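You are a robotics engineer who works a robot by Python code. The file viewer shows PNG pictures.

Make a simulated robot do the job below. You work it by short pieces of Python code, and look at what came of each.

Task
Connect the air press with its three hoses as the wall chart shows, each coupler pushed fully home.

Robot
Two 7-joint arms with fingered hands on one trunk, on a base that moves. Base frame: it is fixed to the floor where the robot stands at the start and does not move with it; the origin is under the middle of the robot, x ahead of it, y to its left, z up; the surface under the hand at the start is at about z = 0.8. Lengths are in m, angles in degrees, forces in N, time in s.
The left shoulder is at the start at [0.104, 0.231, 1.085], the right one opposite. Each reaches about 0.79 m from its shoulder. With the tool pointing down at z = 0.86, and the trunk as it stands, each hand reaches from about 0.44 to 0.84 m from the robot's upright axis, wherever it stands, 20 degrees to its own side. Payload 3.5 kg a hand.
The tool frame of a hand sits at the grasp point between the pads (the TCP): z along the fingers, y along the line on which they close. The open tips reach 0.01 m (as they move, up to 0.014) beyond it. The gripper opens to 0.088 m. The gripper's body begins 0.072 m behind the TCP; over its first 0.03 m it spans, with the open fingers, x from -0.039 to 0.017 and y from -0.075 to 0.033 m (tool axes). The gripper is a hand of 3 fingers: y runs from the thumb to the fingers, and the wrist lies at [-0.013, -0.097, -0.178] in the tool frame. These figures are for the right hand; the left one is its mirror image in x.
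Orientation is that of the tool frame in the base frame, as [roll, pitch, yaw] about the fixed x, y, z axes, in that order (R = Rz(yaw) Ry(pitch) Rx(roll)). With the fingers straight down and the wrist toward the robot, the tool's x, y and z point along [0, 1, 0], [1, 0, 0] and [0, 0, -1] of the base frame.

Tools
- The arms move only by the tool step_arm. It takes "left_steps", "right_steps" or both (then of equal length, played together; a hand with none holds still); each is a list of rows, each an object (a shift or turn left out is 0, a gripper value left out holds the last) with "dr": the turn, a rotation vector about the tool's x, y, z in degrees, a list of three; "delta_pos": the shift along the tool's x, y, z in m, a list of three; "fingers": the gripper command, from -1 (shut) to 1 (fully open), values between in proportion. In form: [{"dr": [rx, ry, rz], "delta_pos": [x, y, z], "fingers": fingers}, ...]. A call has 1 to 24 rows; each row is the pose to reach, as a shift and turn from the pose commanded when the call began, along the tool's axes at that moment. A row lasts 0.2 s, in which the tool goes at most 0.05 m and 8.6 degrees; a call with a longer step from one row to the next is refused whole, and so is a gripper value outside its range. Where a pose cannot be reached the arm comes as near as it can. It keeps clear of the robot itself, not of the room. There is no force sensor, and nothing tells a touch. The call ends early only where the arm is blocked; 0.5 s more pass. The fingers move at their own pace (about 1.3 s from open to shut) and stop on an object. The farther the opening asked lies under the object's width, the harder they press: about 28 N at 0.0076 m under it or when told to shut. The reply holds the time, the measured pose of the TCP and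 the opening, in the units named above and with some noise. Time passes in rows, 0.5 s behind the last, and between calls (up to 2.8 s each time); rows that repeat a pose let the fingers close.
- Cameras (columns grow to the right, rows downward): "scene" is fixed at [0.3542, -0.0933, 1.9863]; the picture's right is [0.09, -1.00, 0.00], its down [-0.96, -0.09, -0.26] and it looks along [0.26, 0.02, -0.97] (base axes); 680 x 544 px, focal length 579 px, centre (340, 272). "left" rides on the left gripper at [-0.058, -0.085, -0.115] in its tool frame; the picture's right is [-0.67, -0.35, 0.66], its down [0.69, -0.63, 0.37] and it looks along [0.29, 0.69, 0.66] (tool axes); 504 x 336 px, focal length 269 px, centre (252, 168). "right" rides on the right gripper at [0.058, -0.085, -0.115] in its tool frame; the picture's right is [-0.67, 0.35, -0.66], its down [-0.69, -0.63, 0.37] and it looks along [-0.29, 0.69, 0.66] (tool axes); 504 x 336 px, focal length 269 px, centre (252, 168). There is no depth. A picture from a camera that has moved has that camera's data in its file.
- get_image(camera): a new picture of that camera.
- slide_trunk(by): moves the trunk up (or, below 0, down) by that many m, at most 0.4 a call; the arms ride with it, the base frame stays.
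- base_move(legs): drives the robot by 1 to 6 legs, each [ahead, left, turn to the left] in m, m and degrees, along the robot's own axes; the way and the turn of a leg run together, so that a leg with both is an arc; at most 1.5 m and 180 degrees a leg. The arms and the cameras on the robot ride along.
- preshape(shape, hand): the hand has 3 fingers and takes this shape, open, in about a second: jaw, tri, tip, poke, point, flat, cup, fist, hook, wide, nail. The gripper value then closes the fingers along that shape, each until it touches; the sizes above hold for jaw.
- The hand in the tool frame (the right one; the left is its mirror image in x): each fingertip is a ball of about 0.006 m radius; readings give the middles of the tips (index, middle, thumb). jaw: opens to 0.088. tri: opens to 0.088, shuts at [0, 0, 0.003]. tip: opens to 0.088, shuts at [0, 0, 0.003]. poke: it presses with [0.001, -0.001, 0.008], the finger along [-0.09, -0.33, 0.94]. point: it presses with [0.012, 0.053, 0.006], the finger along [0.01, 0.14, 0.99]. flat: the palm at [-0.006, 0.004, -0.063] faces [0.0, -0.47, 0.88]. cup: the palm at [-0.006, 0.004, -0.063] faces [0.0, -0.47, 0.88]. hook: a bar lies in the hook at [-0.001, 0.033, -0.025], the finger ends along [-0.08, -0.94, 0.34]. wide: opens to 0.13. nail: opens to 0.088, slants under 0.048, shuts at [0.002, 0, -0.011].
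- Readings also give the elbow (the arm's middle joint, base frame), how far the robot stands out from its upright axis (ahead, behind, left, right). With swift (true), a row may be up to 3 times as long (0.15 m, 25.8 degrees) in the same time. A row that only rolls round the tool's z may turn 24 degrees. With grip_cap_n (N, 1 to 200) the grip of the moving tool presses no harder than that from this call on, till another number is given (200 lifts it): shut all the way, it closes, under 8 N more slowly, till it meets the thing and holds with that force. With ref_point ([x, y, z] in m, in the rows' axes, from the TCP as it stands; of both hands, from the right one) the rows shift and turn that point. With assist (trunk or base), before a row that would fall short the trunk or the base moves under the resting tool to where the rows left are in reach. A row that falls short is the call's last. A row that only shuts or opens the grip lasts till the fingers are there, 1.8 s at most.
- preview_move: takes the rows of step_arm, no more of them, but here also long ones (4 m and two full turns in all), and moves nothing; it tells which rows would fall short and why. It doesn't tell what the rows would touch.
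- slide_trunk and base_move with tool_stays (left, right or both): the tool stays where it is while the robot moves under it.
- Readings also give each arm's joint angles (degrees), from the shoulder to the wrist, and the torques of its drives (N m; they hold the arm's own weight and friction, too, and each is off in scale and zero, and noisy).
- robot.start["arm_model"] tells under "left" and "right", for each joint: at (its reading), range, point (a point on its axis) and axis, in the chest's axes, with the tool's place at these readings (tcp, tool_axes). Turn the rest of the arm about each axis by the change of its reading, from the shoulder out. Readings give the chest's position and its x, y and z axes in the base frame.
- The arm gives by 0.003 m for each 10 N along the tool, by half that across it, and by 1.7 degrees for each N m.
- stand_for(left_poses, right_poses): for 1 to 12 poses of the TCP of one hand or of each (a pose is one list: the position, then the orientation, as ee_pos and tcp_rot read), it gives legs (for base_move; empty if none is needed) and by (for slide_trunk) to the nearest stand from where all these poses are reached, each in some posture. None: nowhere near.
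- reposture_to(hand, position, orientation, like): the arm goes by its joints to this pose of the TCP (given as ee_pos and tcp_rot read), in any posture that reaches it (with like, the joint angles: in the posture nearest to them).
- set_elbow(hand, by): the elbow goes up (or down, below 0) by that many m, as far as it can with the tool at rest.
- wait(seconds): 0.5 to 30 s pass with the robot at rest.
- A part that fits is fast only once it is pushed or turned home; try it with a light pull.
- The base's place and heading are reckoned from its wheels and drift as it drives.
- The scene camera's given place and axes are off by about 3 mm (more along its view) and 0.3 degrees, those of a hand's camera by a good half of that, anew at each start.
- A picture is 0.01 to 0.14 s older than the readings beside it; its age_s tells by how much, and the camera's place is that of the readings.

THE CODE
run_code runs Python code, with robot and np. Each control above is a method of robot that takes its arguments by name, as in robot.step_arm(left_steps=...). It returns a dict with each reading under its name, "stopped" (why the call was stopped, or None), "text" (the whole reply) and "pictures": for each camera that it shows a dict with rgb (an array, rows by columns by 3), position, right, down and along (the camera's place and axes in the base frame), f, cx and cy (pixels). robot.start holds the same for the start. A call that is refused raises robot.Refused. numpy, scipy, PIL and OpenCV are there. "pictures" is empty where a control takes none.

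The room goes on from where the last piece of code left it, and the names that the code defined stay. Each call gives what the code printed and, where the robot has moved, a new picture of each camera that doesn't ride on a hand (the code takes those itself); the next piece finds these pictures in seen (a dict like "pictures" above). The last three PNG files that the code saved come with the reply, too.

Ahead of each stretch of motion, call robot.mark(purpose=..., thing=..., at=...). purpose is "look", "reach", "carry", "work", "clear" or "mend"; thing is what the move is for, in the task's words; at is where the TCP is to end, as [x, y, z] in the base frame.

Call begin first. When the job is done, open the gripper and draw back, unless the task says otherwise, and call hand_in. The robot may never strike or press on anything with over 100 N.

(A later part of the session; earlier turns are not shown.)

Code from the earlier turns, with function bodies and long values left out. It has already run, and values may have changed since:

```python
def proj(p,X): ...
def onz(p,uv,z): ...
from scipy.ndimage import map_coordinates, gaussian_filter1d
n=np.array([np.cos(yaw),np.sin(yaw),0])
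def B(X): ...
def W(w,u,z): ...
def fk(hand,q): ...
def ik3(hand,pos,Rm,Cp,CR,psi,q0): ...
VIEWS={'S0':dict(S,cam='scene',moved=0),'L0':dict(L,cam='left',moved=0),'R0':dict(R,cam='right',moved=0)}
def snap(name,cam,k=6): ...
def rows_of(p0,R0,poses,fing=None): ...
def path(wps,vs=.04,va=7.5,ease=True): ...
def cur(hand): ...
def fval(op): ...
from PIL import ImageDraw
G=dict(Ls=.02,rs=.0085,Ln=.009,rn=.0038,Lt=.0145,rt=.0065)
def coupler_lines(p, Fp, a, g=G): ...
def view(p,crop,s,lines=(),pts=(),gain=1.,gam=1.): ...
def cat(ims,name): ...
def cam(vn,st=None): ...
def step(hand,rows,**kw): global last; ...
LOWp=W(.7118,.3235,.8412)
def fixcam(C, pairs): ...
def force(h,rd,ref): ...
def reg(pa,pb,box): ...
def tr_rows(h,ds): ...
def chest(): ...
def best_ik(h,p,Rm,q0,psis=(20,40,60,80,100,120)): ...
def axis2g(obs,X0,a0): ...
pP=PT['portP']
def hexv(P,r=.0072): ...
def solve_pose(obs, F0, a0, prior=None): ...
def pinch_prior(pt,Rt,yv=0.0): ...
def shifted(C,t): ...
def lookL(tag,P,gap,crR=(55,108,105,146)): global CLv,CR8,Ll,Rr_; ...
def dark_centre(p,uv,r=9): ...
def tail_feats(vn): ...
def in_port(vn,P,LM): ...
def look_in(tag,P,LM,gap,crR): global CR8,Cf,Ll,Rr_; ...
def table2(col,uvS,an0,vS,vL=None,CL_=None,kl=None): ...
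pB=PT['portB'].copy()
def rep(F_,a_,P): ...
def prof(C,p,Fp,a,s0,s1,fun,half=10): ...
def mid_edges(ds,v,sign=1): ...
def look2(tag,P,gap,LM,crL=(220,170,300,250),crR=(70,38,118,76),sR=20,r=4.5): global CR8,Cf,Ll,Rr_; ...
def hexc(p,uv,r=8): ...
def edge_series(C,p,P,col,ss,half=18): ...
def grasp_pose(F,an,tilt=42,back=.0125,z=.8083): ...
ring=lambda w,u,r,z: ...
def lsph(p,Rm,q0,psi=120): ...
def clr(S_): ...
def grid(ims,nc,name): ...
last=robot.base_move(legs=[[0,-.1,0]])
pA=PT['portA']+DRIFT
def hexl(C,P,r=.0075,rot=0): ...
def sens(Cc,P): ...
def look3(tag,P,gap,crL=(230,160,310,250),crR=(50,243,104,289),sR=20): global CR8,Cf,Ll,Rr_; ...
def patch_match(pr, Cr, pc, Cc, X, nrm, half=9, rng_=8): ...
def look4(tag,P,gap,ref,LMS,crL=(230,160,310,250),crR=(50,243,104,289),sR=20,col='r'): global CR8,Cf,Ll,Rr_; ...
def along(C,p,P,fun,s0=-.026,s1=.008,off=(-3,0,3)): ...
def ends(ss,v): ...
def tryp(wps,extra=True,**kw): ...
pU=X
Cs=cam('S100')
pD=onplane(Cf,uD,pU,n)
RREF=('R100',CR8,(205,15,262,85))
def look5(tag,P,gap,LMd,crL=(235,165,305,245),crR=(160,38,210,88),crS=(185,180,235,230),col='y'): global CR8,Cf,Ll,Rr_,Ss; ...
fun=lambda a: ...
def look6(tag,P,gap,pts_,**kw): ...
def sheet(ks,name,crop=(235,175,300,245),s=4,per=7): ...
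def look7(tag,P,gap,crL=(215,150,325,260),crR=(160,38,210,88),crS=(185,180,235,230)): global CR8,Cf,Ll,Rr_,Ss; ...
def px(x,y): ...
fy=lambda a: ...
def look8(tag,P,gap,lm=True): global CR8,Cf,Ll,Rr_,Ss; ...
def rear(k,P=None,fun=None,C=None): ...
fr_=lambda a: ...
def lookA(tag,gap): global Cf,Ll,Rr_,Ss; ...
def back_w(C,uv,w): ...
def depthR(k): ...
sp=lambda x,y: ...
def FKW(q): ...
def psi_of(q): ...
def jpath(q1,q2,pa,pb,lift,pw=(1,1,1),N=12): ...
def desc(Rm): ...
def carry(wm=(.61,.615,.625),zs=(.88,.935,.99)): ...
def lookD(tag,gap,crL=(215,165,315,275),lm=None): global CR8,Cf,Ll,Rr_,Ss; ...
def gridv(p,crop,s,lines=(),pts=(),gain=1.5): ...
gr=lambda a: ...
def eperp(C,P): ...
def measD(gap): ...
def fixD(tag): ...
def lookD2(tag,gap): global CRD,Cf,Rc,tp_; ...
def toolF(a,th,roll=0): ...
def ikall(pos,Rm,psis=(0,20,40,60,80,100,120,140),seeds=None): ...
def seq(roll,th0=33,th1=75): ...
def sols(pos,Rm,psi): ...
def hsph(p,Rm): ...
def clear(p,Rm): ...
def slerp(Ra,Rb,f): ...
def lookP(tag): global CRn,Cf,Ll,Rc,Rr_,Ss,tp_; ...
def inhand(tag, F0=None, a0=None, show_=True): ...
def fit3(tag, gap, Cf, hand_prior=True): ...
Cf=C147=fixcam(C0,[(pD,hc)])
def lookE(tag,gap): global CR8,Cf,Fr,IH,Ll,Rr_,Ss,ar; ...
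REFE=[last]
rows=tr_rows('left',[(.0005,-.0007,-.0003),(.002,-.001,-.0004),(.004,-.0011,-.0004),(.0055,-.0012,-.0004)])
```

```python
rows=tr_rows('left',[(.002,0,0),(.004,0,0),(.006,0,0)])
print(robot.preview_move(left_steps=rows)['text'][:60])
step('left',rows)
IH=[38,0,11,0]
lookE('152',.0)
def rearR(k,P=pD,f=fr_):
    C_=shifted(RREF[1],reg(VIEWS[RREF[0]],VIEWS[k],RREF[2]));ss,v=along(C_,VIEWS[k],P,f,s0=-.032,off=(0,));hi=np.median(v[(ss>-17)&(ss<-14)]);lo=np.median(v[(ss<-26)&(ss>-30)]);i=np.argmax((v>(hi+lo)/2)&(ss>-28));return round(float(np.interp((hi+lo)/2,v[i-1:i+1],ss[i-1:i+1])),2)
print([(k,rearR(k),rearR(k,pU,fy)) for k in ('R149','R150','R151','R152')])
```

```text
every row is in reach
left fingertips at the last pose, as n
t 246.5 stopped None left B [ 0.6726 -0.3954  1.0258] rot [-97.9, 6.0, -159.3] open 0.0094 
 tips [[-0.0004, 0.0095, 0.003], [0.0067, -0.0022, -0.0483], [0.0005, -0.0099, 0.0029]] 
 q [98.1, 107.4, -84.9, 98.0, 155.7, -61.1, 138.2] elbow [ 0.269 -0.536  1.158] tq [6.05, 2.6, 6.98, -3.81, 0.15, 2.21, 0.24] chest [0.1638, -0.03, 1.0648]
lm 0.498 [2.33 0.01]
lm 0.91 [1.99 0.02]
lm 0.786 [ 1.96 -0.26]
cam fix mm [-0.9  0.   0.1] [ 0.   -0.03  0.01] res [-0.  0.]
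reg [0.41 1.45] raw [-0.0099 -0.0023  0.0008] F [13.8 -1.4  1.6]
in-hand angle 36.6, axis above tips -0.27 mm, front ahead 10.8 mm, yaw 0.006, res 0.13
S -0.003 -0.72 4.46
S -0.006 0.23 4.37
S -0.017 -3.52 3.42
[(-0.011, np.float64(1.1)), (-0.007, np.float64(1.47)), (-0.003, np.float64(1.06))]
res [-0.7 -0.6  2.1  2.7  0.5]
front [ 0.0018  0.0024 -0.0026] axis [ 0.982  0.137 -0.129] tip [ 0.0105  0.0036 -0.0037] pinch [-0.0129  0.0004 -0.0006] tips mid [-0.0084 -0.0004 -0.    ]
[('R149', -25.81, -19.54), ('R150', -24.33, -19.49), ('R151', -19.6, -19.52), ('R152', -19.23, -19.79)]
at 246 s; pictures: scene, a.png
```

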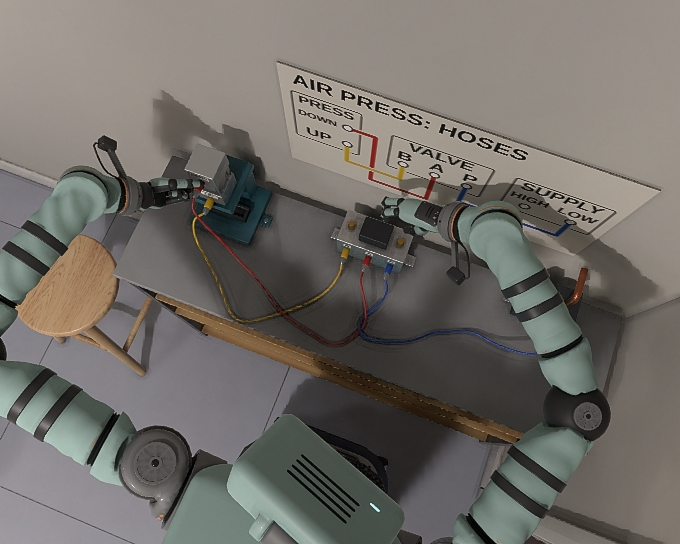

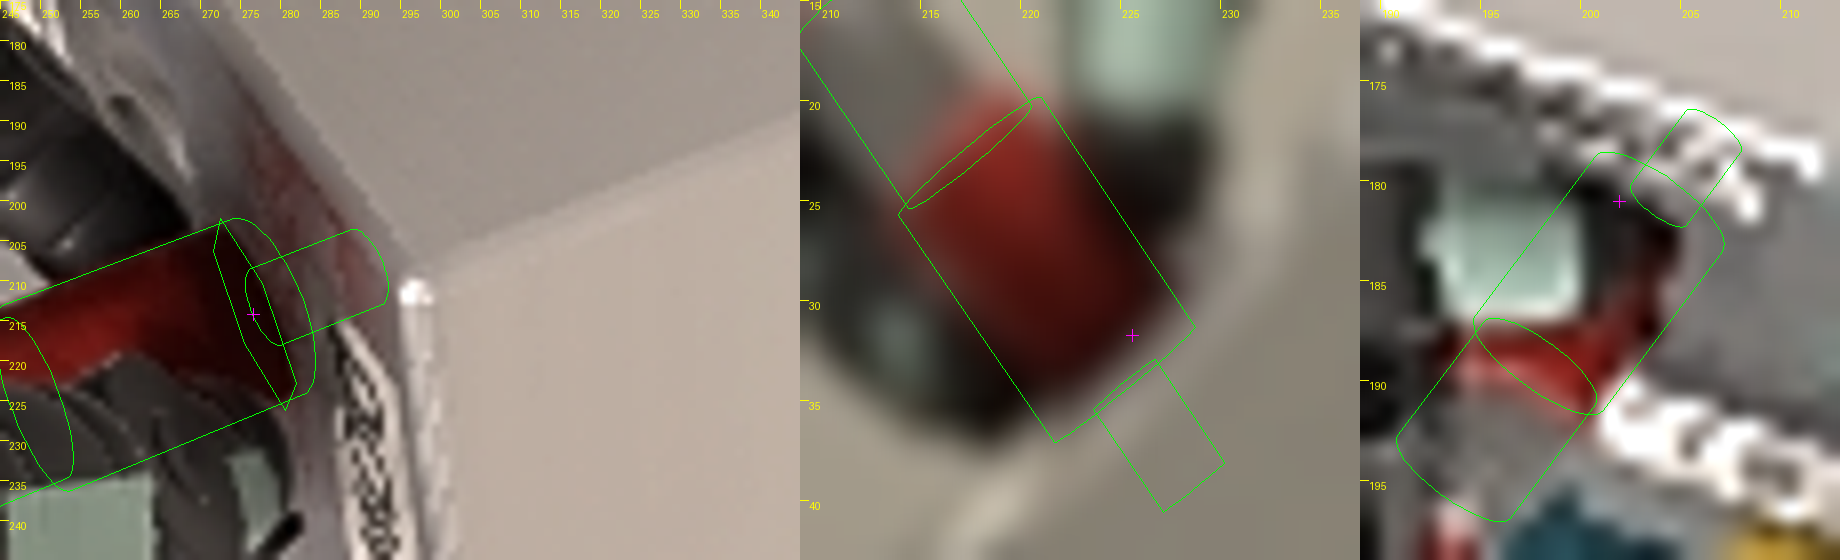

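```python
p,Rt=cur('left')
robot.mark(purpose='work',thing='light pull on the red coupler in PRESS DOWN',at=[float(v) for v in p+W(-.006,0,0)])
step('left',tr_rows('left',[(-.003,.0003,0),(-.006,.0006,0),(-.0085,.0008,0)]))
print(force('left',last,REFE))
step('left',tr_rows('left',[(-.002,0,0),(-.004,0,0),(-.006,0,0),(-.007,0,0)]),grip_cap_n=4)
Rr_=snap('R153','right',30);Ll=snap('L153','left',10);Ss=snap('S153','scene',20)
print(force('left',last,REFE),reg(VIEWS[RREF[0]],Rr_,RREF[2]).round(2),rearR('R153'),rearR('R153',pU,fy))
cat([gridv(Ll,(235,175,325,245),10,gain=2.2),gridv(Rr_,(170,8,240,85),10,gain=1.4)],'a.png')
```

```text
t 247.3 stopped None left B [ 0.6714 -0.3955  1.0253] rot [-97.8, 6.1, -158.9] open 0.0095 
 tips [[-0.0018, 0.0093, 0.0027], [0.0067, -0.0022, -0.0483], [-0.0023, -0.01, 0.0016]] 
 q [98.0, 108.8, -84.6, 99.8, 155.2, -60.4, 138.6] elbow [ 0.265 -0.536  1.16 ] tq [5.4, 3.77, 5.98, -1.81, 0.29, 0.57, -0.08] chest [0.1668, -0.0301, 1.0625]
[ 1.7 -1.1  1.6]
t 248.5 stopped None left B [ 0.665  -0.3941  1.0255] rot [-97.8, 6.1, -158.9] open 0.0095 
 tips [[-0.0008, 0.0108, 0.0034], [0.0067, -0.0019, -0.048], [-0.0034, -0.0127, 0.0028]] 
 q [97.8, 110.1, -84.5, 101.2, 155.2, -60.0, 138.6] elbow [ 0.256 -0.535  1.157] tq [4.57, 3.65, 5.13, -1.29, 0.37, -0.27, -0.26] chest [0.1677, -0.0299, 1.064]
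[-3.5 -0.6  0.7] [-0.01 -0.07] -20.29 -19.81
at 248 s; pictures: scene, a.png
```

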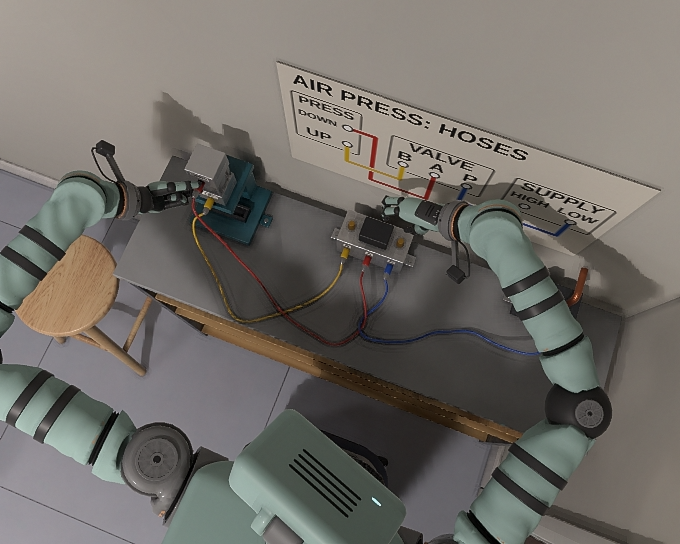

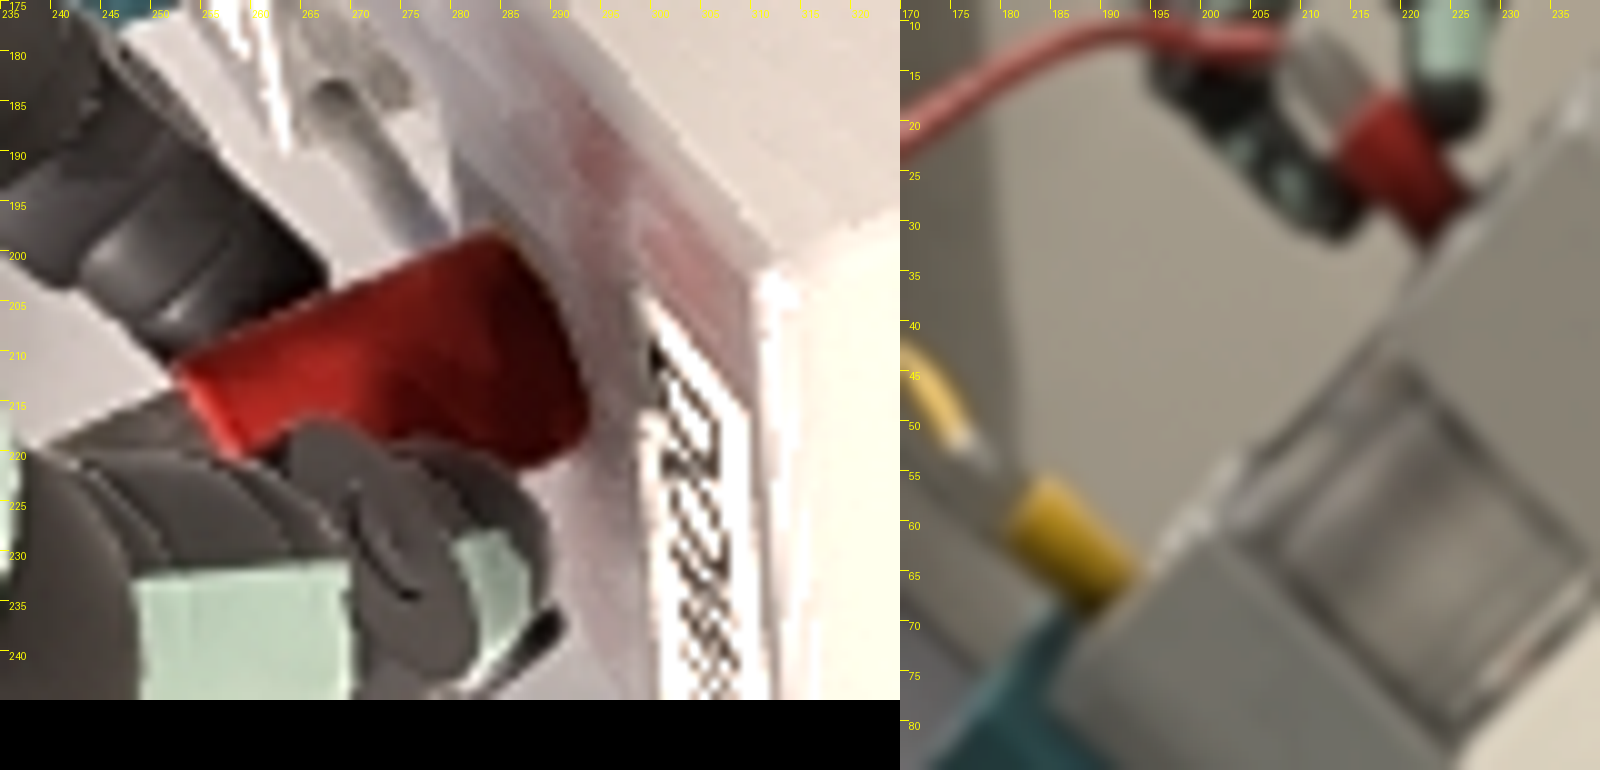

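```python
# landmarks: corner of the cylinder head and the DOWN label
wF=B(pD)[0]
LMF=[(back_w(C147,q,wF),h) for q,h in (((354,232),8),((356,212),7),((366,184),6),((284,140),7),((363,250),7))]
def depthL(tag):
    C=cam('L'+tag);p_=VIEWS['L'+tag];pairs=[];o=[]
    for X,h in LMF:
        uv,s_,tt=patch_match(VIEWS['L147'],C147,p_,C,X,n,half=h);o.append((round(float(s_),2),tt.round(1).tolist()))
        if s_>.88:pairs.append((X,uv))
    Cx=fixcam(C,pairs);print(tag,o)
    # along-profile of redness on the upper half of the sleeve
    o_=Cx['position']-pD;o_-=n*(o_@n);o_/=np.linalg.norm(o_);sd_=np.cross(n,o_)
    if (proj(Cx,pD+sd_*.001)-proj(Cx,pD))[1]>0:sd_=-sd_
    out=[]
    for ph in (15,35,55):
        v_=(o_*np.cos(np.radians(ph))+sd_*np.sin(np.radians(ph)))*G['rs'];ss=np.arange(-.034,.006,.0001);q=proj(Cx,pD+v_+np.outer(ss,n));a=p_['rgb'].astype(float);im=(a[...,0]-a[...,1])/(a.sum(2)+15)
        v=map_coordinates(im,[q[:,1]-.5,q[:,0]-.5],order=1);hi=np.percentile(v,75);lo=np.percentile(v,8);m=np.where(v>(hi+lo)/2)[0];out.append((round(ss[m[0]]*1e3,1),round(ss[m[-1]]*1e3,1)))
    print('   rear/front',out);return Cx
Cs_=[depthL(t) for t in ('149','150','151','152','153')]
cat([gridv(VIEWS['L'+t],(235,185,310,240),8,coupler_lines(C_,pD,n),gain=2.2) for t,C_ in zip(('151','152','153'),Cs_[2:])],'a.png')
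```

```text
cam fix mm [-0.3 -0.2  0.9] [ 0.04  0.05 -0.04] res [ 0.3 -0.2 -0.3  0.1  0.1 -0. ]
149 [(0.94, [0.3, 1.3]), (0.84, [0.3, 1.3]), (0.96, [1.2, 0.9]), (0.93, [0.1, 0.5]), (0.51, [1.1, 13.2])]
   rear/front [(np.float64(-27.2), np.float64(-6.9)), (np.float64(-27.2), np.float64(-7.1)), (np.float64(-27.1), np.float64(-7.2))]
cam fix mm [-0.5  0.5 -0.2] [ 0.04  0.01 -0.06] res [ 0.4 -0.1 -0.3  0.2 -0.1 -0.1]
150 [(0.93, [0.4, -0.7]), (0.76, [0.0, -1.1]), (0.95, [1.3, -1.2]), (0.9, [0.8, -0.4]), (0.64, [-13.4, 9.8])]
   rear/front [(np.float64(-25.8), np.float64(-5.6)), (np.float64(-25.8), np.float64(-5.8)), (np.float64(-22.9), np.float64(-5.9))]
cam fix mm [-0.3  0.8 -0.2] [-0.03 -0.01  0.01] res [-0.  0.]
151 [(0.93, [0.6, -1.8]), (0.51, [1.6, 6.9]), (0.87, [1.6, -2.9]), (0.84, [1.2, -1.1]), (0.32, [-4.5, -4.2])]
   rear/front [(np.float64(-19.9), np.float64(0.1)), (np.float64(-20.2), np.float64(0.1)), (np.float64(-20.2), np.float64(0.0))]
cam fix mm [-0.9  0.   0.1] [ 0.   -0.03  0.01] res [-0.  0.]
152 [(0.91, [2.0, 0.0]), (0.45, [2.1, 0.2]), (0.81, [2.8, 0.1]), (0.79, [2.0, -0.3]), (0.65, [6.7, -7.8])]
   rear/front [(np.float64(-18.5), np.float64(0.1)), (np.float64(-20.1), np.float64(0.2)), (np.float64(-19.8), np.float64(-0.1))]
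cam fix mm [1.2 1.  0.3] [ 0.02  0.11 -0.04] res [ 0.4 -0.2 -0.3  0.2  0.1 -0.1]
153 [(0.94, [-3.1, -1.4]), (0.72, [-3.3, -1.3]), (0.97, [-2.9, -2.3]), (0.92, [-2.2, -1.2]), (0.45, [5.0, 11.6])]
   rear/front [(np.float64(-21.0), np.float64(-0.7)), (np.float64(-21.2), np.float64(-0.8)), (np.float64(-21.0), np.float64(-0.8))]
at 248 s; pictures: a.png
```

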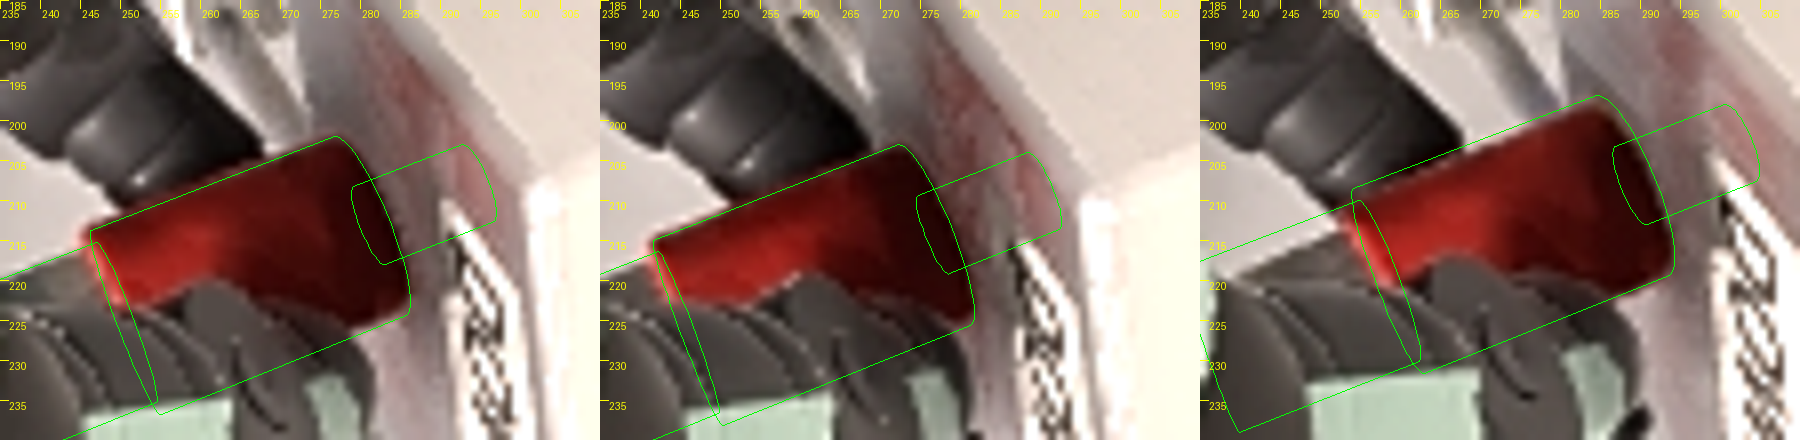

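```python
p,Rt=cur('left')
robot.mark(purpose='work',thing='red hose coupler home in PRESS DOWN',at=[float(v) for v in p+W(.006,-.0008,0)])
rows=tr_rows('left',[(.003,-.0005,-.0001),(.005,-.0007,-.0002),(.008,-.0008,-.0002),(.011,-.0008,-.0002),(.0135,-.0008,-.0002)])
step('left',rows,grip_cap_n=17)
Rr_=snap('R154','right',30);Ll=snap('L154','left',10);Ss=snap('S154','scene',20)
print(force('left',last,REFE),reg(VIEWS[RREF[0]],Rr_,RREF[2]).round(2),rearR('R154'),rearR('R154',pU,fy))
LMF=LMF[:1];C154=depthL('154');C153=depthL('153');C152=depthL('152')
cat([gridv(VIEWS['L'+t],(235,185,310,240),8,coupler_lines(C_,pD,n),gain=2.2) for t,C_ in zip(('152','153','154'),(C152,C153,C154))],'a.png')
```

```text
t 250.0 stopped None left B [ 0.6715 -0.3984  1.0253] rot [-98.0, 5.9, -159.1] open 0.0079 
 tips [[-0.0008, 0.0108, 0.0034], [0.0069, -0.0021, -0.0491], [0.0036, -0.01, 0.0018]] 
 q [97.5, 108.0, -84.3, 98.4, 155.7, -61.1, 138.3] elbow [ 0.267 -0.533  1.158] tq [6.45, 1.61, 6.32, -1.94, 0.34, 1.53, 0.09] chest [0.1664, -0.0303, 1.0647]
[10.2  1.3  0.4] [0.41 0.82] -19.86 -19.61
cam fix mm [ 0.1  0.3 -0.1] [-0.01  0.    0.  ] res [0. 0.]
154 [(0.92, [-0.2, -0.7])]
   rear/front [(np.float64(-19.2), np.float64(0.0)), (np.float64(-20.5), np.float64(-0.2)), (np.float64(-20.0), np.float64(-0.2))]
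cam fix mm [ 1.4  0.5 -0.5] [-0.02  0.05 -0.01] res [0.1 0. ]
153 [(0.94, [-3.1, -1.4])]
   rear/front [(np.float64(-20.9), np.float64(-0.4)), (np.float64(-21.3), np.float64(-0.6)), (np.float64(-20.9), np.float64(-0.6))]
cam fix mm [-0.9  0.   0.1] [ 0.   -0.03  0.01] res [-0.  0.]
152 [(0.91, [2.0, 0.0])]
   rear/front [(np.float64(-18.5), np.float64(0.1)), (np.float64(-20.1), np.float64(0.2)), (np.float64(-19.8), np.float64(-0.1))]
at 250 s; pictures: scene, a.png
```

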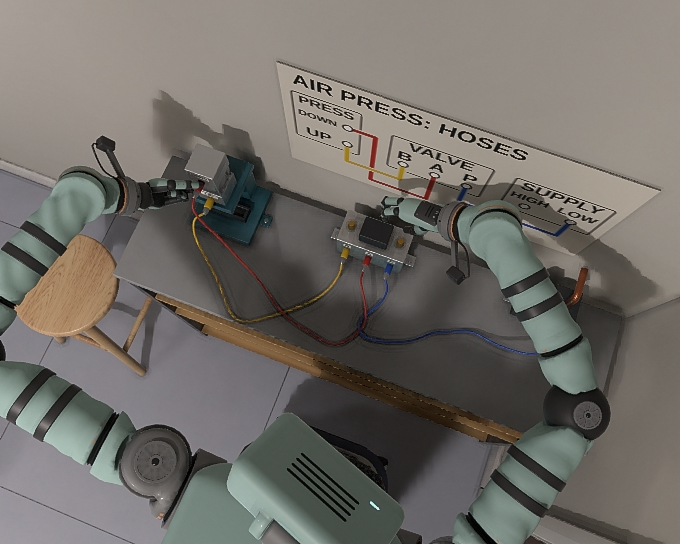

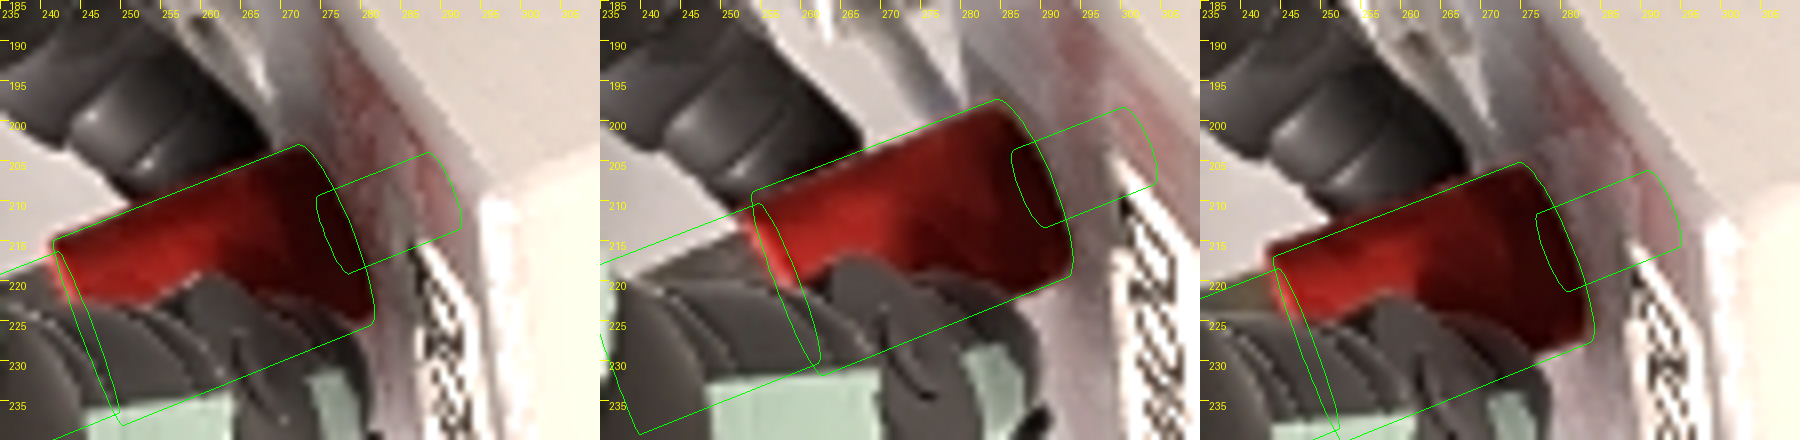

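```python
step('left',tr_rows('left',[(.001,.0007,.0002),(.0025,.0009,.0003),(.004,.0009,.0003)]))
Rr_=snap('R155','right',30);Ll=snap('L155','left',10);Ss=snap('S155','scene',20)
print(force('left',last,REFE),reg(VIEWS[RREF[0]],Rr_,RREF[2]).round(2),rearR('R155'),rearR('R155',pU,fy))
C155=depthL('155')
cat([gridv(VIEWS['L'+t],(235,185,310,240),8,coupler_lines(C_,pD,n),gain=2.2) for t,C_ in zip(('152','154','155'),(C152,C154,C155))],'a.png')
```

```text
t 251.0 stopped None left B [ 0.6733 -0.3976  1.0259] rot [-98.1, 5.9, -159.2] open 0.0078 
 tips [[-0.0008, 0.0108, 0.0034], [0.0069, -0.0021, -0.0491], [0.0036, -0.01, 0.0018]] 
 q [97.5, 107.1, -84.2, 97.6, 155.5, -61.4, 138.7] elbow [ 0.269 -0.537  1.158] tq [6.9, 0.59, 7.28, -2.82, 0.38, 2.28, 0.15] chest [0.162, -0.0285, 1.0649]
[15.3  2.   1. ] [0.54 1.6 ] -19.28 -19.85
cam fix mm [-0.7  0.4 -0. ] [-0.02 -0.03  0.01] res [-0.  0.]
155 [(0.9, [1.5, -0.9])]
   rear/front [(np.float64(-16.5), np.float64(0.4)), (np.float64(-20.2), np.float64(0.1)), (np.float64(-19.9), np.float64(0.0))]
at 251 s; pictures: scene, a.png
```

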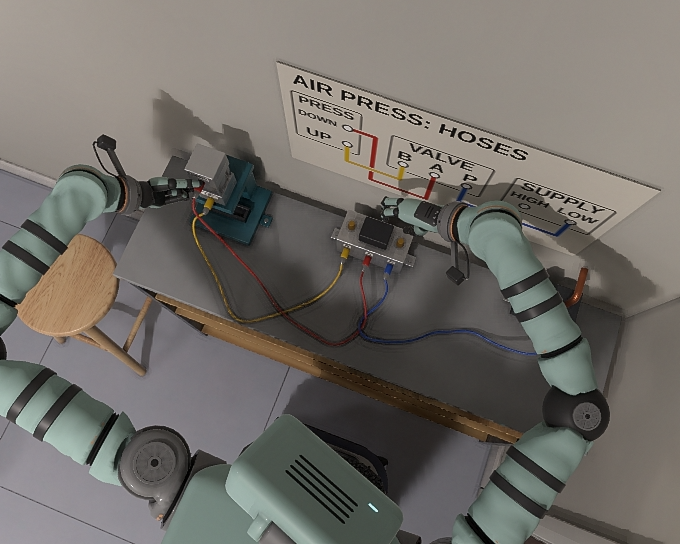

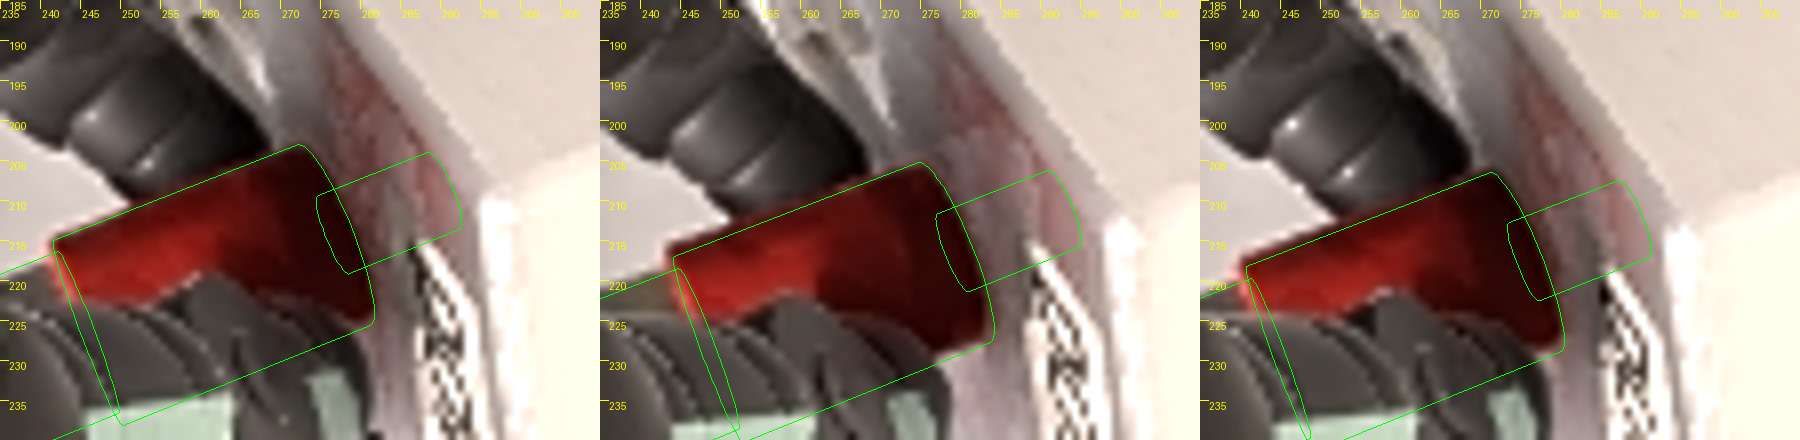

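```python
p,Rt=cur('left')
side=W(0,-.985,.17)
ps=[(p+W(-.004,.0004,0),Rt),(p+W(-.0075,.0008,0),Rt)]
p1=ps[-1][0]
out=path([(p1,Rt),(p1+W(-.008,0,0)+side*.03,Rt),(p1+W(-.035,0,.012)+side*.065,Rt),(p1+W(-.055,0,.03)+side*.085,Rt)],vs=.03)
rows=rows_of(p,Rt,ps)+rows_of(p,Rt,[(p1,Rt)],fval(.03))+rows_of(p,Rt,out,fval(.03))
for x in rows[-3:]:x['fingers']=1.
pv=robot.preview_move(left_steps=rows)['text'];print(len(rows),pv[:200],[B(q-pD).round(3).tolist() for q,_ in out])
if 'every row' in pv:
    robot.mark(purpose='clear',thing='red hose coupler in PRESS DOWN',at=[float(v) for v in out[-1][0]])
    step('left',rows,grip_cap_n=17)
    Rr_=snap('R156','right',30);Ll=snap('L156','left',10);Ss=snap('S156','scene',30)
    print(reg(VIEWS[RREF[0]],Rr_,RREF[2]).round(2),'DOWN',rearR('R156'),'UP',rearR('R156',pU,fy),depthR('R156'))
    print('scene DOWN',rear('S156',pD,fr_),'UP',rear('S156'),'A',rear('S156',pA,fr_),'B',rear('S156',pB,fy),'P',rear('S156',pP,lambda a:a[...,2]-a[...,0]))
    view(Ll,(0,0,504,336),3,gain=1.3).save('a.png');cat([gridv(Rr_,(165,5,245,85),10,gain=1.4),gridv(Ss,(180,165,240,225),13,gain=1.6)],'b.png')
```

```text
9 every row is in reach
left fingertips at the last pose, as now bent (base frame): [[0.727, 0.293, 1.06], [0.699, 0.336, 1.078], [0.722, 0.289, 1.079]] [[-0.02, -0.015, 0.002], [-0.026, -0.037, 0.007], [-0.039, -0.055, 0.015], [-0.054, -0.07, 0.026], [-0.067, -0.083, 0.04], [-0.072, -0.088, 0.045]]
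t 254.2 stopped None left B [ 0.6185 -0.4774  1.0691] rot [-97.9, 6.0, -159.1] open 0.0807 
 tips [[0.0003, 0.049, 0.002], [0.007, -0.0046, -0.0385], [0.0001, -0.0502, 0.0008]] 
 q [116.6, 117.9, -98.3, 90.8, 164.8, -81.3, 137.0] elbow [ 0.215 -0.538  1.154] tq [3.53, -0.48, 5.38, -1.15, 0.37, 0.18, -0.28] chest [0.1674, -0.0304, 1.0644]
[-0.07 -0.  ] DOWN -19.34 UP -19.67 [(-20.4, -0.8), (-20.2, -0.4), (-20.2, -0.0)]
scene DOWN -20.37 UP -20.19 A -19.86 B -19.99 P -19.72
at 294 s; pictures: scene, a.png, b.png
```

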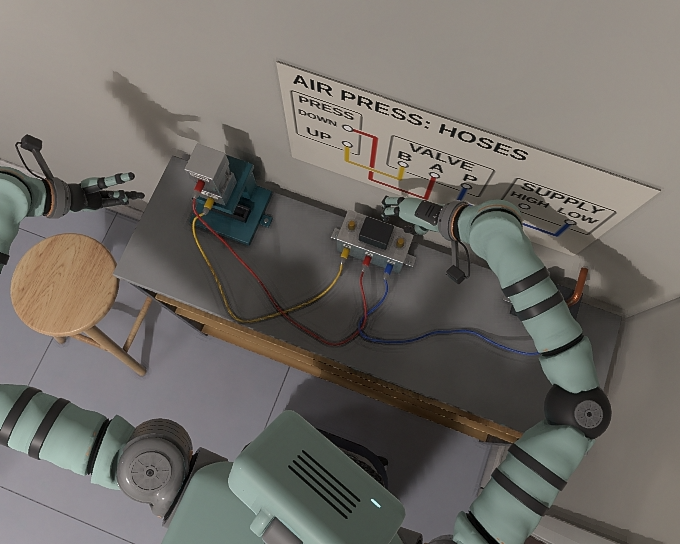

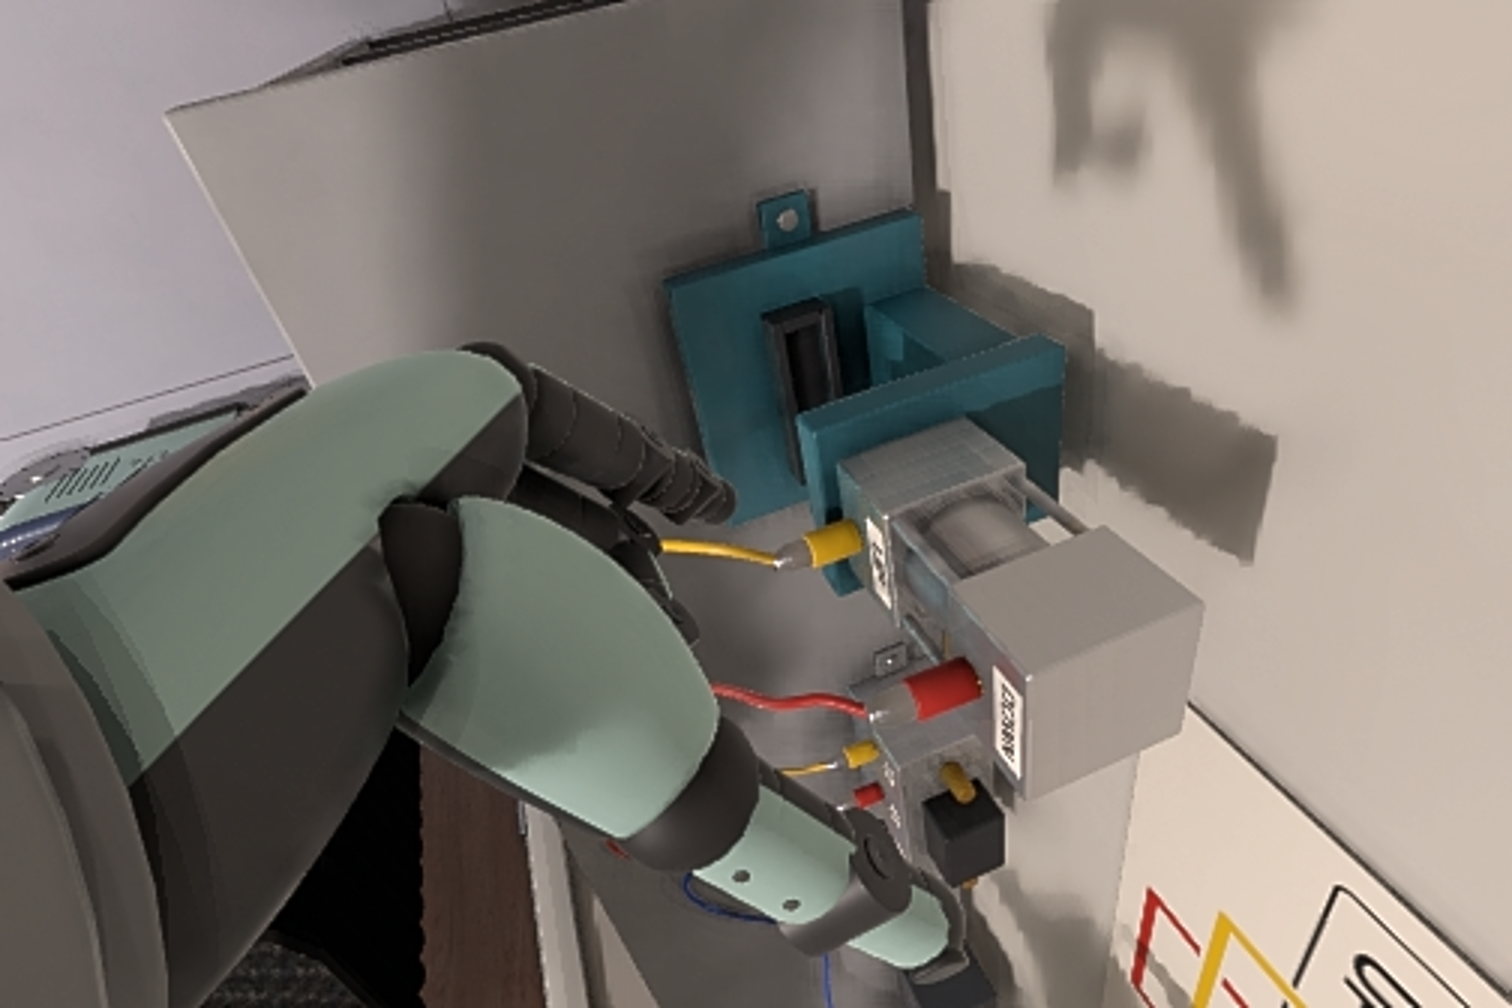

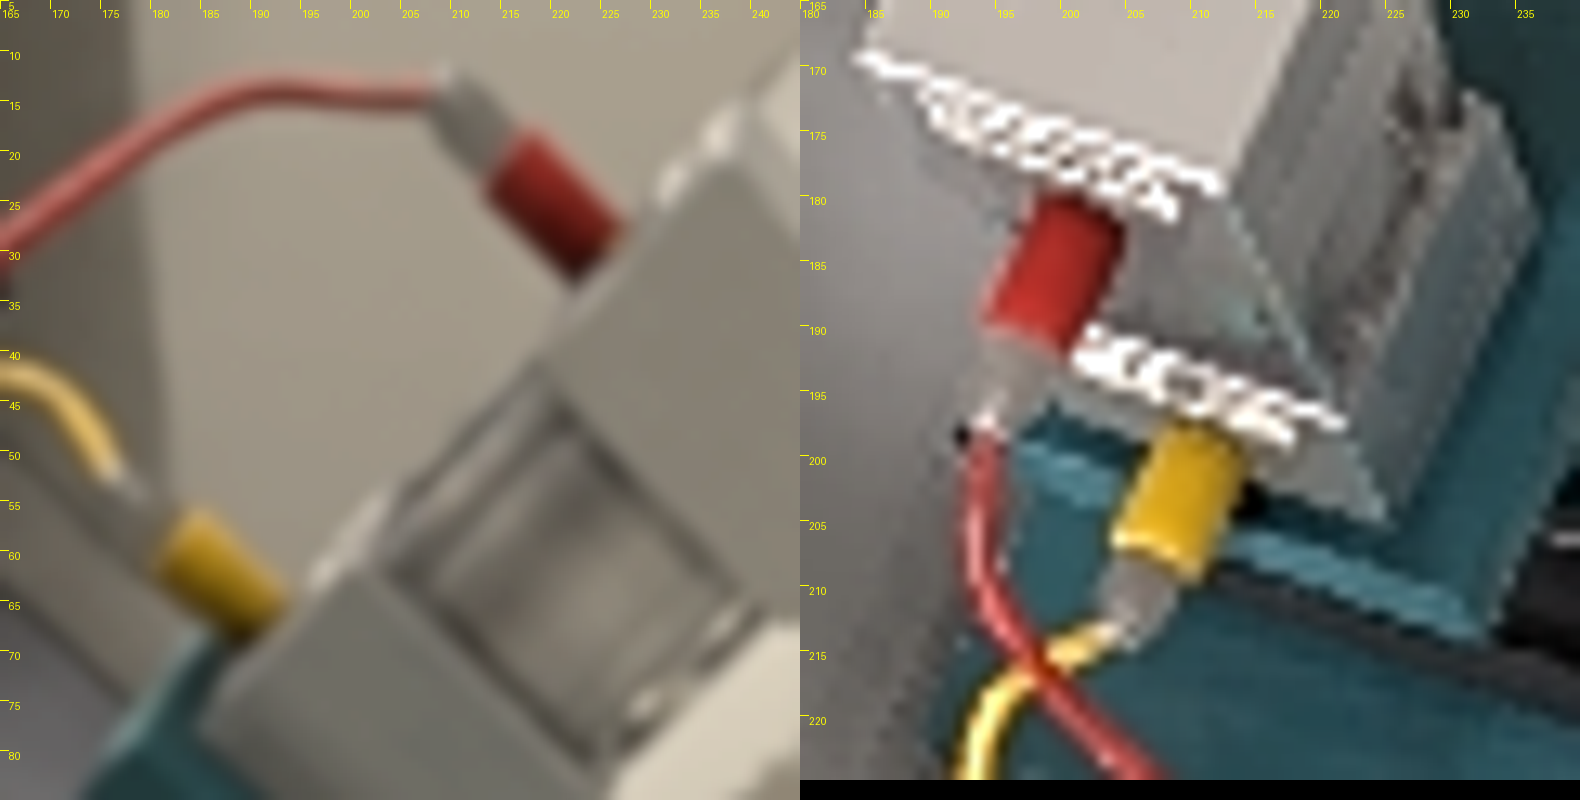

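```python
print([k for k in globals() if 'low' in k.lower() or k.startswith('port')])
for k in globals().copy():
    if (k.startswith('port') or 'low' in k.lower()) and isinstance(globals()[k],np.ndarray) and globals()[k].shape==(3,):print(k,B(globals()[k]).round(4),proj(Cs,globals()[k]).round(1))
p,Rt=cur('right');print(B(p),[B(Rt[:,i]).round(2) for i in range(3)])
Cp,CRm=chest();qR=np.array(last['right_joint angles'],float)
for tgt in ((.55,.05,1.03),(.52,.12,1.03),(.56,.15,1.03)):
    for psi in (80,100,115):
        q,err,el,mg=ik3('right',W(*tgt),Rt,Cp,CRm,psi,qR);pts=fk('right',q)[2]@CRm.T+Cp
        print(tgt,psi,q.round(0),round(mg),'elbow px',proj(Cs,pts[3]).round(0),'wrist px',proj(Cs,pts[5]).round(0))
    print(robot.preview_move(right_steps=rows_of(p,Rt,path([(p,Rt),(W(*tgt),Rt)])))['text'][:120])
print(robot.get_image(camera='scene')['t'] if 't' in robot.get_image(camera='scene') else '')
```

```text
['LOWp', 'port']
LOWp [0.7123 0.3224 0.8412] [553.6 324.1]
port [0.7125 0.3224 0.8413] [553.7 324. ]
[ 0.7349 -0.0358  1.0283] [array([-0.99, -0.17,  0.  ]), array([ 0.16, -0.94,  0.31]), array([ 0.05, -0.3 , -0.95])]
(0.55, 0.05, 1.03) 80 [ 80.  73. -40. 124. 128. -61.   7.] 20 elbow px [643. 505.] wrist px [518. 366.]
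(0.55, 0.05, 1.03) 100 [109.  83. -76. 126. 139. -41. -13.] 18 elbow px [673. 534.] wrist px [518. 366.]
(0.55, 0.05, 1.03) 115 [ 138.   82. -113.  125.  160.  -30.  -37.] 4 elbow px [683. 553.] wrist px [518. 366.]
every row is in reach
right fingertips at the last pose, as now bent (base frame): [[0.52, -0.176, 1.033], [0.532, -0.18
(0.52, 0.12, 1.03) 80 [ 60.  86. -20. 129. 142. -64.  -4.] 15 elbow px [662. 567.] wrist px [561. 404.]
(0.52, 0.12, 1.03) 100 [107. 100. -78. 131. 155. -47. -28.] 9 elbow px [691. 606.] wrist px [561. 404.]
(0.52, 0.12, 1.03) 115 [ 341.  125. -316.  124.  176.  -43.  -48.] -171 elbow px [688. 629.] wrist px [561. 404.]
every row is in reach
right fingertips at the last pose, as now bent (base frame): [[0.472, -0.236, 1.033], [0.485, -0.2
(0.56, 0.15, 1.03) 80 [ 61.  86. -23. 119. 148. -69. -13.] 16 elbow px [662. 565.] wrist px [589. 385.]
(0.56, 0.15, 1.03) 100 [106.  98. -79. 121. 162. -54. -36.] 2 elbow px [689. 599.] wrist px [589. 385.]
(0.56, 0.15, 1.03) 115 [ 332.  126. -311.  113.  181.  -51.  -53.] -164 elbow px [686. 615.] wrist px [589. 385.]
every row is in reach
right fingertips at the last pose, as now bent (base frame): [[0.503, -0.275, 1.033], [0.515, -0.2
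at 298 s; pictures: scene
```

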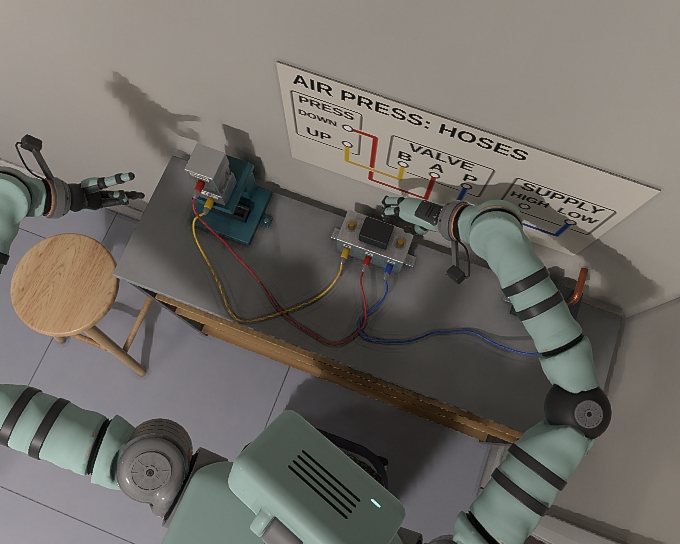

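```python
gridv(VIEWS['S156'],(520,200,680,544),4,gain=1.6).save('a.png')
print('corner on back wall',[B(back_w(Cs,q,.807)).round(3) for q in ((625,315),(650,265),(678,210))])
print('bench end',[B(onz(Cs,np.array(q,float),.8)).round(3) for q in ((620,318),(600,360))])
print('elbow now',B(np.array(last['right_elbow'])).round(3))
for tgt in ((.58,-.04,1.03),(.55,-.02,1.03),(.55,.03,1.03)):
    for psi in (60,80,100,115):
        q,err,el,mg=ik3('right',W(*tgt),Rt,Cp,CRm,psi,qR);pts=fk('right',q)[2]@CRm.T+Cp
        print(tgt,psi,round(mg),'elbow',B(pts[3]).round(3),'px',proj(Cs,pts[3]).round(0),'wrist px',proj(Cs,pts[5]).round(0))
```

```text
corner on back wall [array([0.807, 0.48 , 0.772]), array([0.807, 0.389, 1.048]), array([0.807, 0.324, 1.244])]
bench end [array([0.787, 0.461, 0.8  ]), array([0.687, 0.443, 0.8  ])]
elbow now [0.513 0.308 1.123]
(0.58, -0.04, 1.03) 60 30 elbow [0.502 0.338 1.011] px [566. 428.] wrist px [464. 324.]
(0.58, -0.04, 1.03) 80 30 elbow [0.491 0.371 1.085] px [604. 443.] wrist px [464. 324.]
(0.58, -0.04, 1.03) 100 29 elbow [0.471 0.378 1.165] px [631. 460.] wrist px [464. 324.]
(0.58, -0.04, 1.03) 115 22 elbow [0.451 0.364 1.224] px [640. 474.] wrist px [464. 324.]
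(0.55, -0.02, 1.03) 60 23 elbow [0.491 0.359 1.007] px [576. 439.] wrist px [471. 348.]
(0.55, -0.02, 1.03) 80 22 elbow [0.476 0.394 1.083] px [616. 458.] wrist px [471. 348.]
(0.55, -0.02, 1.03) 100 21 elbow [0.452 0.402 1.167] px [646. 481.] wrist px [471. 348.]
(0.55, -0.02, 1.03) 115 21 elbow [0.43  0.387 1.229] px [656. 498.] wrist px [471. 348.]
(0.55, 0.03, 1.03) 60 21 elbow [0.463 0.401 1.005] px [596. 465.] wrist px [505. 361.]
(0.55, 0.03, 1.03) 80 20 elbow [0.442 0.434 1.082] px [637. 491.] wrist px [505. 361.]
(0.55, 0.03, 1.03) 100 19 elbow [0.416 0.437 1.168] px [667. 518.] wrist px [505. 361.]
(0.55, 0.03, 1.03) 115 10 elbow [0.395 0.419 1.231] px [677. 537.] wrist px [505. 361.]
at 298 s; pictures: a.png
```

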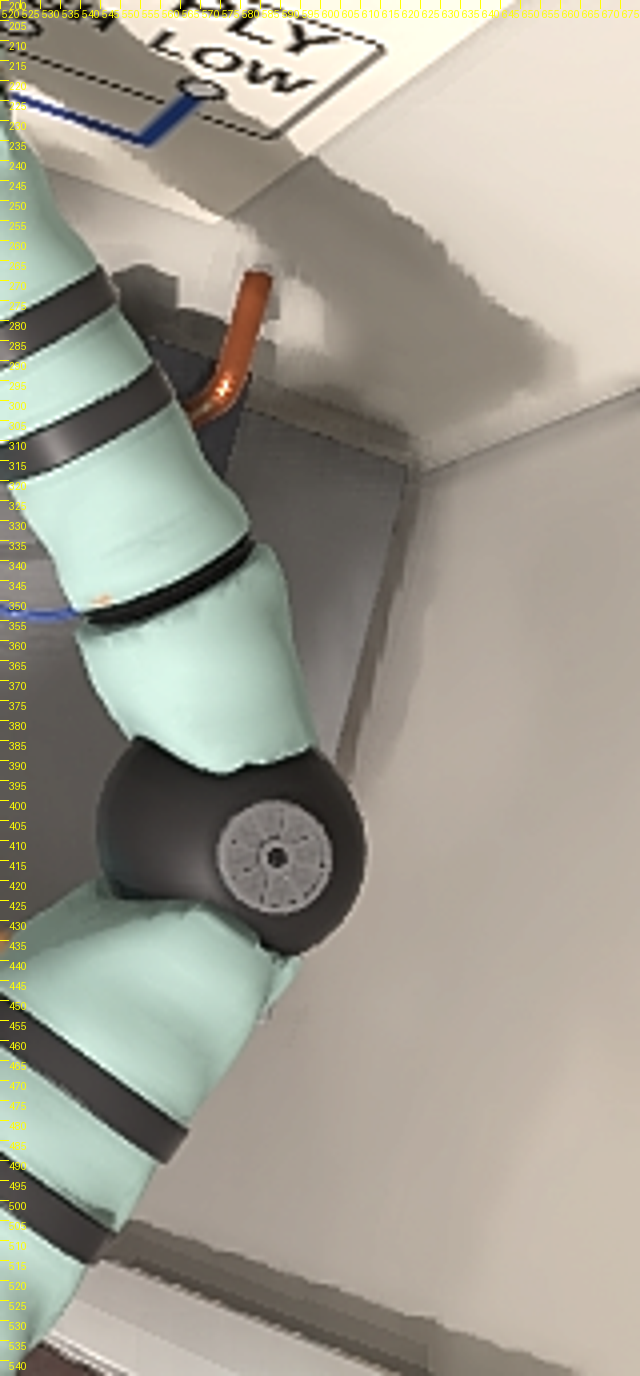

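```python
p,Rt=cur('right');tgt=W(.575,-.05,1.035)
rows=rows_of(p,Rt,path([(p,Rt),(tgt,Rt)],vs=.035),1.)
pv=robot.preview_move(right_steps=rows)['text'];print(pv[:80])
if 'every row' in pv:
    robot.mark(purpose='clear',thing='air press hoses',at=[float(v) for v in tgt])
    step('right',rows)
    Ss=snap('S157','scene',8)
    fb=lambda a:a[...,2]-a[...,0]
    print('LOW now',rear('S157',LOWp,fb))
    for k in ('S76','S83','S84','S70','S60'):
        if k in VIEWS:
            try:print(k,rear(k,LOWp,fb))
            except Exception as e:print(k,e)
    cat([gridv(Ss,(525,300,580,360),14,coupler_lines(Cs,LOWp,n),gain=2)],'a.png')
```

```text
every row is in reach
right fingertips at the last pose, as now bent (base frame
t 302.3 stopped None right B [ 0.5753 -0.0487  1.036 ] rot [162.0, -0.2, 154.5] open 0.085 
 tips [[0.0048, 0.047, 0.0024], [-0.009, 0.0489, 0.0019], [-0.0001, -0.0503, 0.0007]] 
 q [114.5, 63.5, -77.2, 115.6, 123.4, -39.4, 6.0] elbow [0.47  0.373 1.172] tq [6.92, 3.6, 5.5, -1.95, 0.13, 0.45, 0.0] chest [0.1673, -0.0306, 1.0625]
LOW now -19.84
S83 -18.83
at 307 s; pictures: scene, a.png
```

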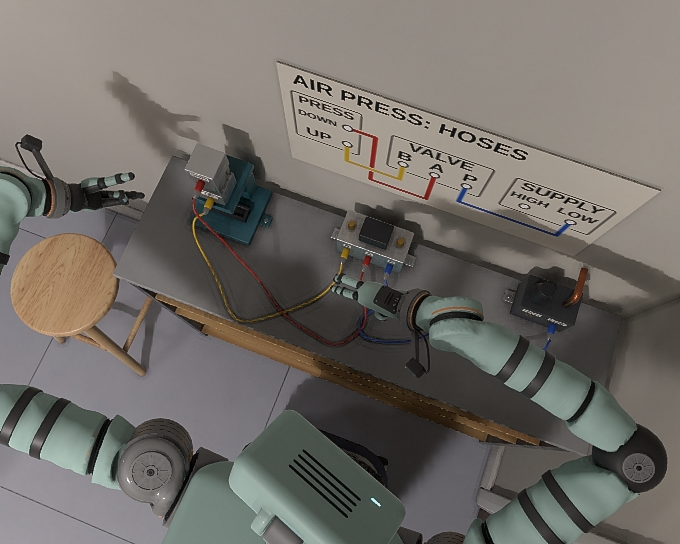

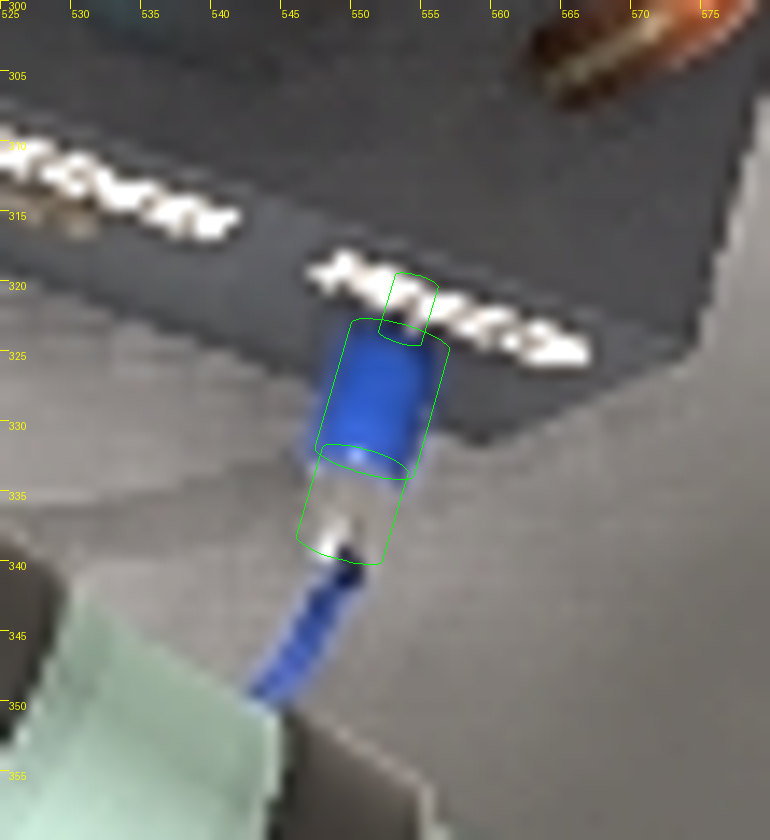

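```python
ks=[k for k in VIEWS if VIEWS[k]['cam']=='scene']
good=[]
for k in ks:
    a=VIEWS[k]['rgb'][325:332,549:555].astype(float);b=(a[...,2]-a[...,0]).mean()
    if b>25:
        try:good.append((k,round(b),float(rear(k,LOWp,fb))))
        except Exception as e:pass
print(good)
sel=[g_[0] for g_ in good][-7:]
ims=[]
for k in sel:
    im=view(VIEWS[k],(540,314,566,346),10,pts=[proj(Cs,LOWp-n*.0191)],gain=2);ImageDraw.Draw(im).text((3,3),k,fill=(255,0,0));ims.append(im)
cat(ims,'a.png')
```

```text
[('S61', 67, -19.59), ('S62', 67, -19.56), ('S63', 32, -18.83), ('S67', 31, -19.03), ('S74', 31, -18.83), ('S75', 32, -18.87), ('S83', 32, -18.83), ('S85', 42, -19.24), ('S157', 67, -19.84)]
at 307 s; pictures: a.png
```

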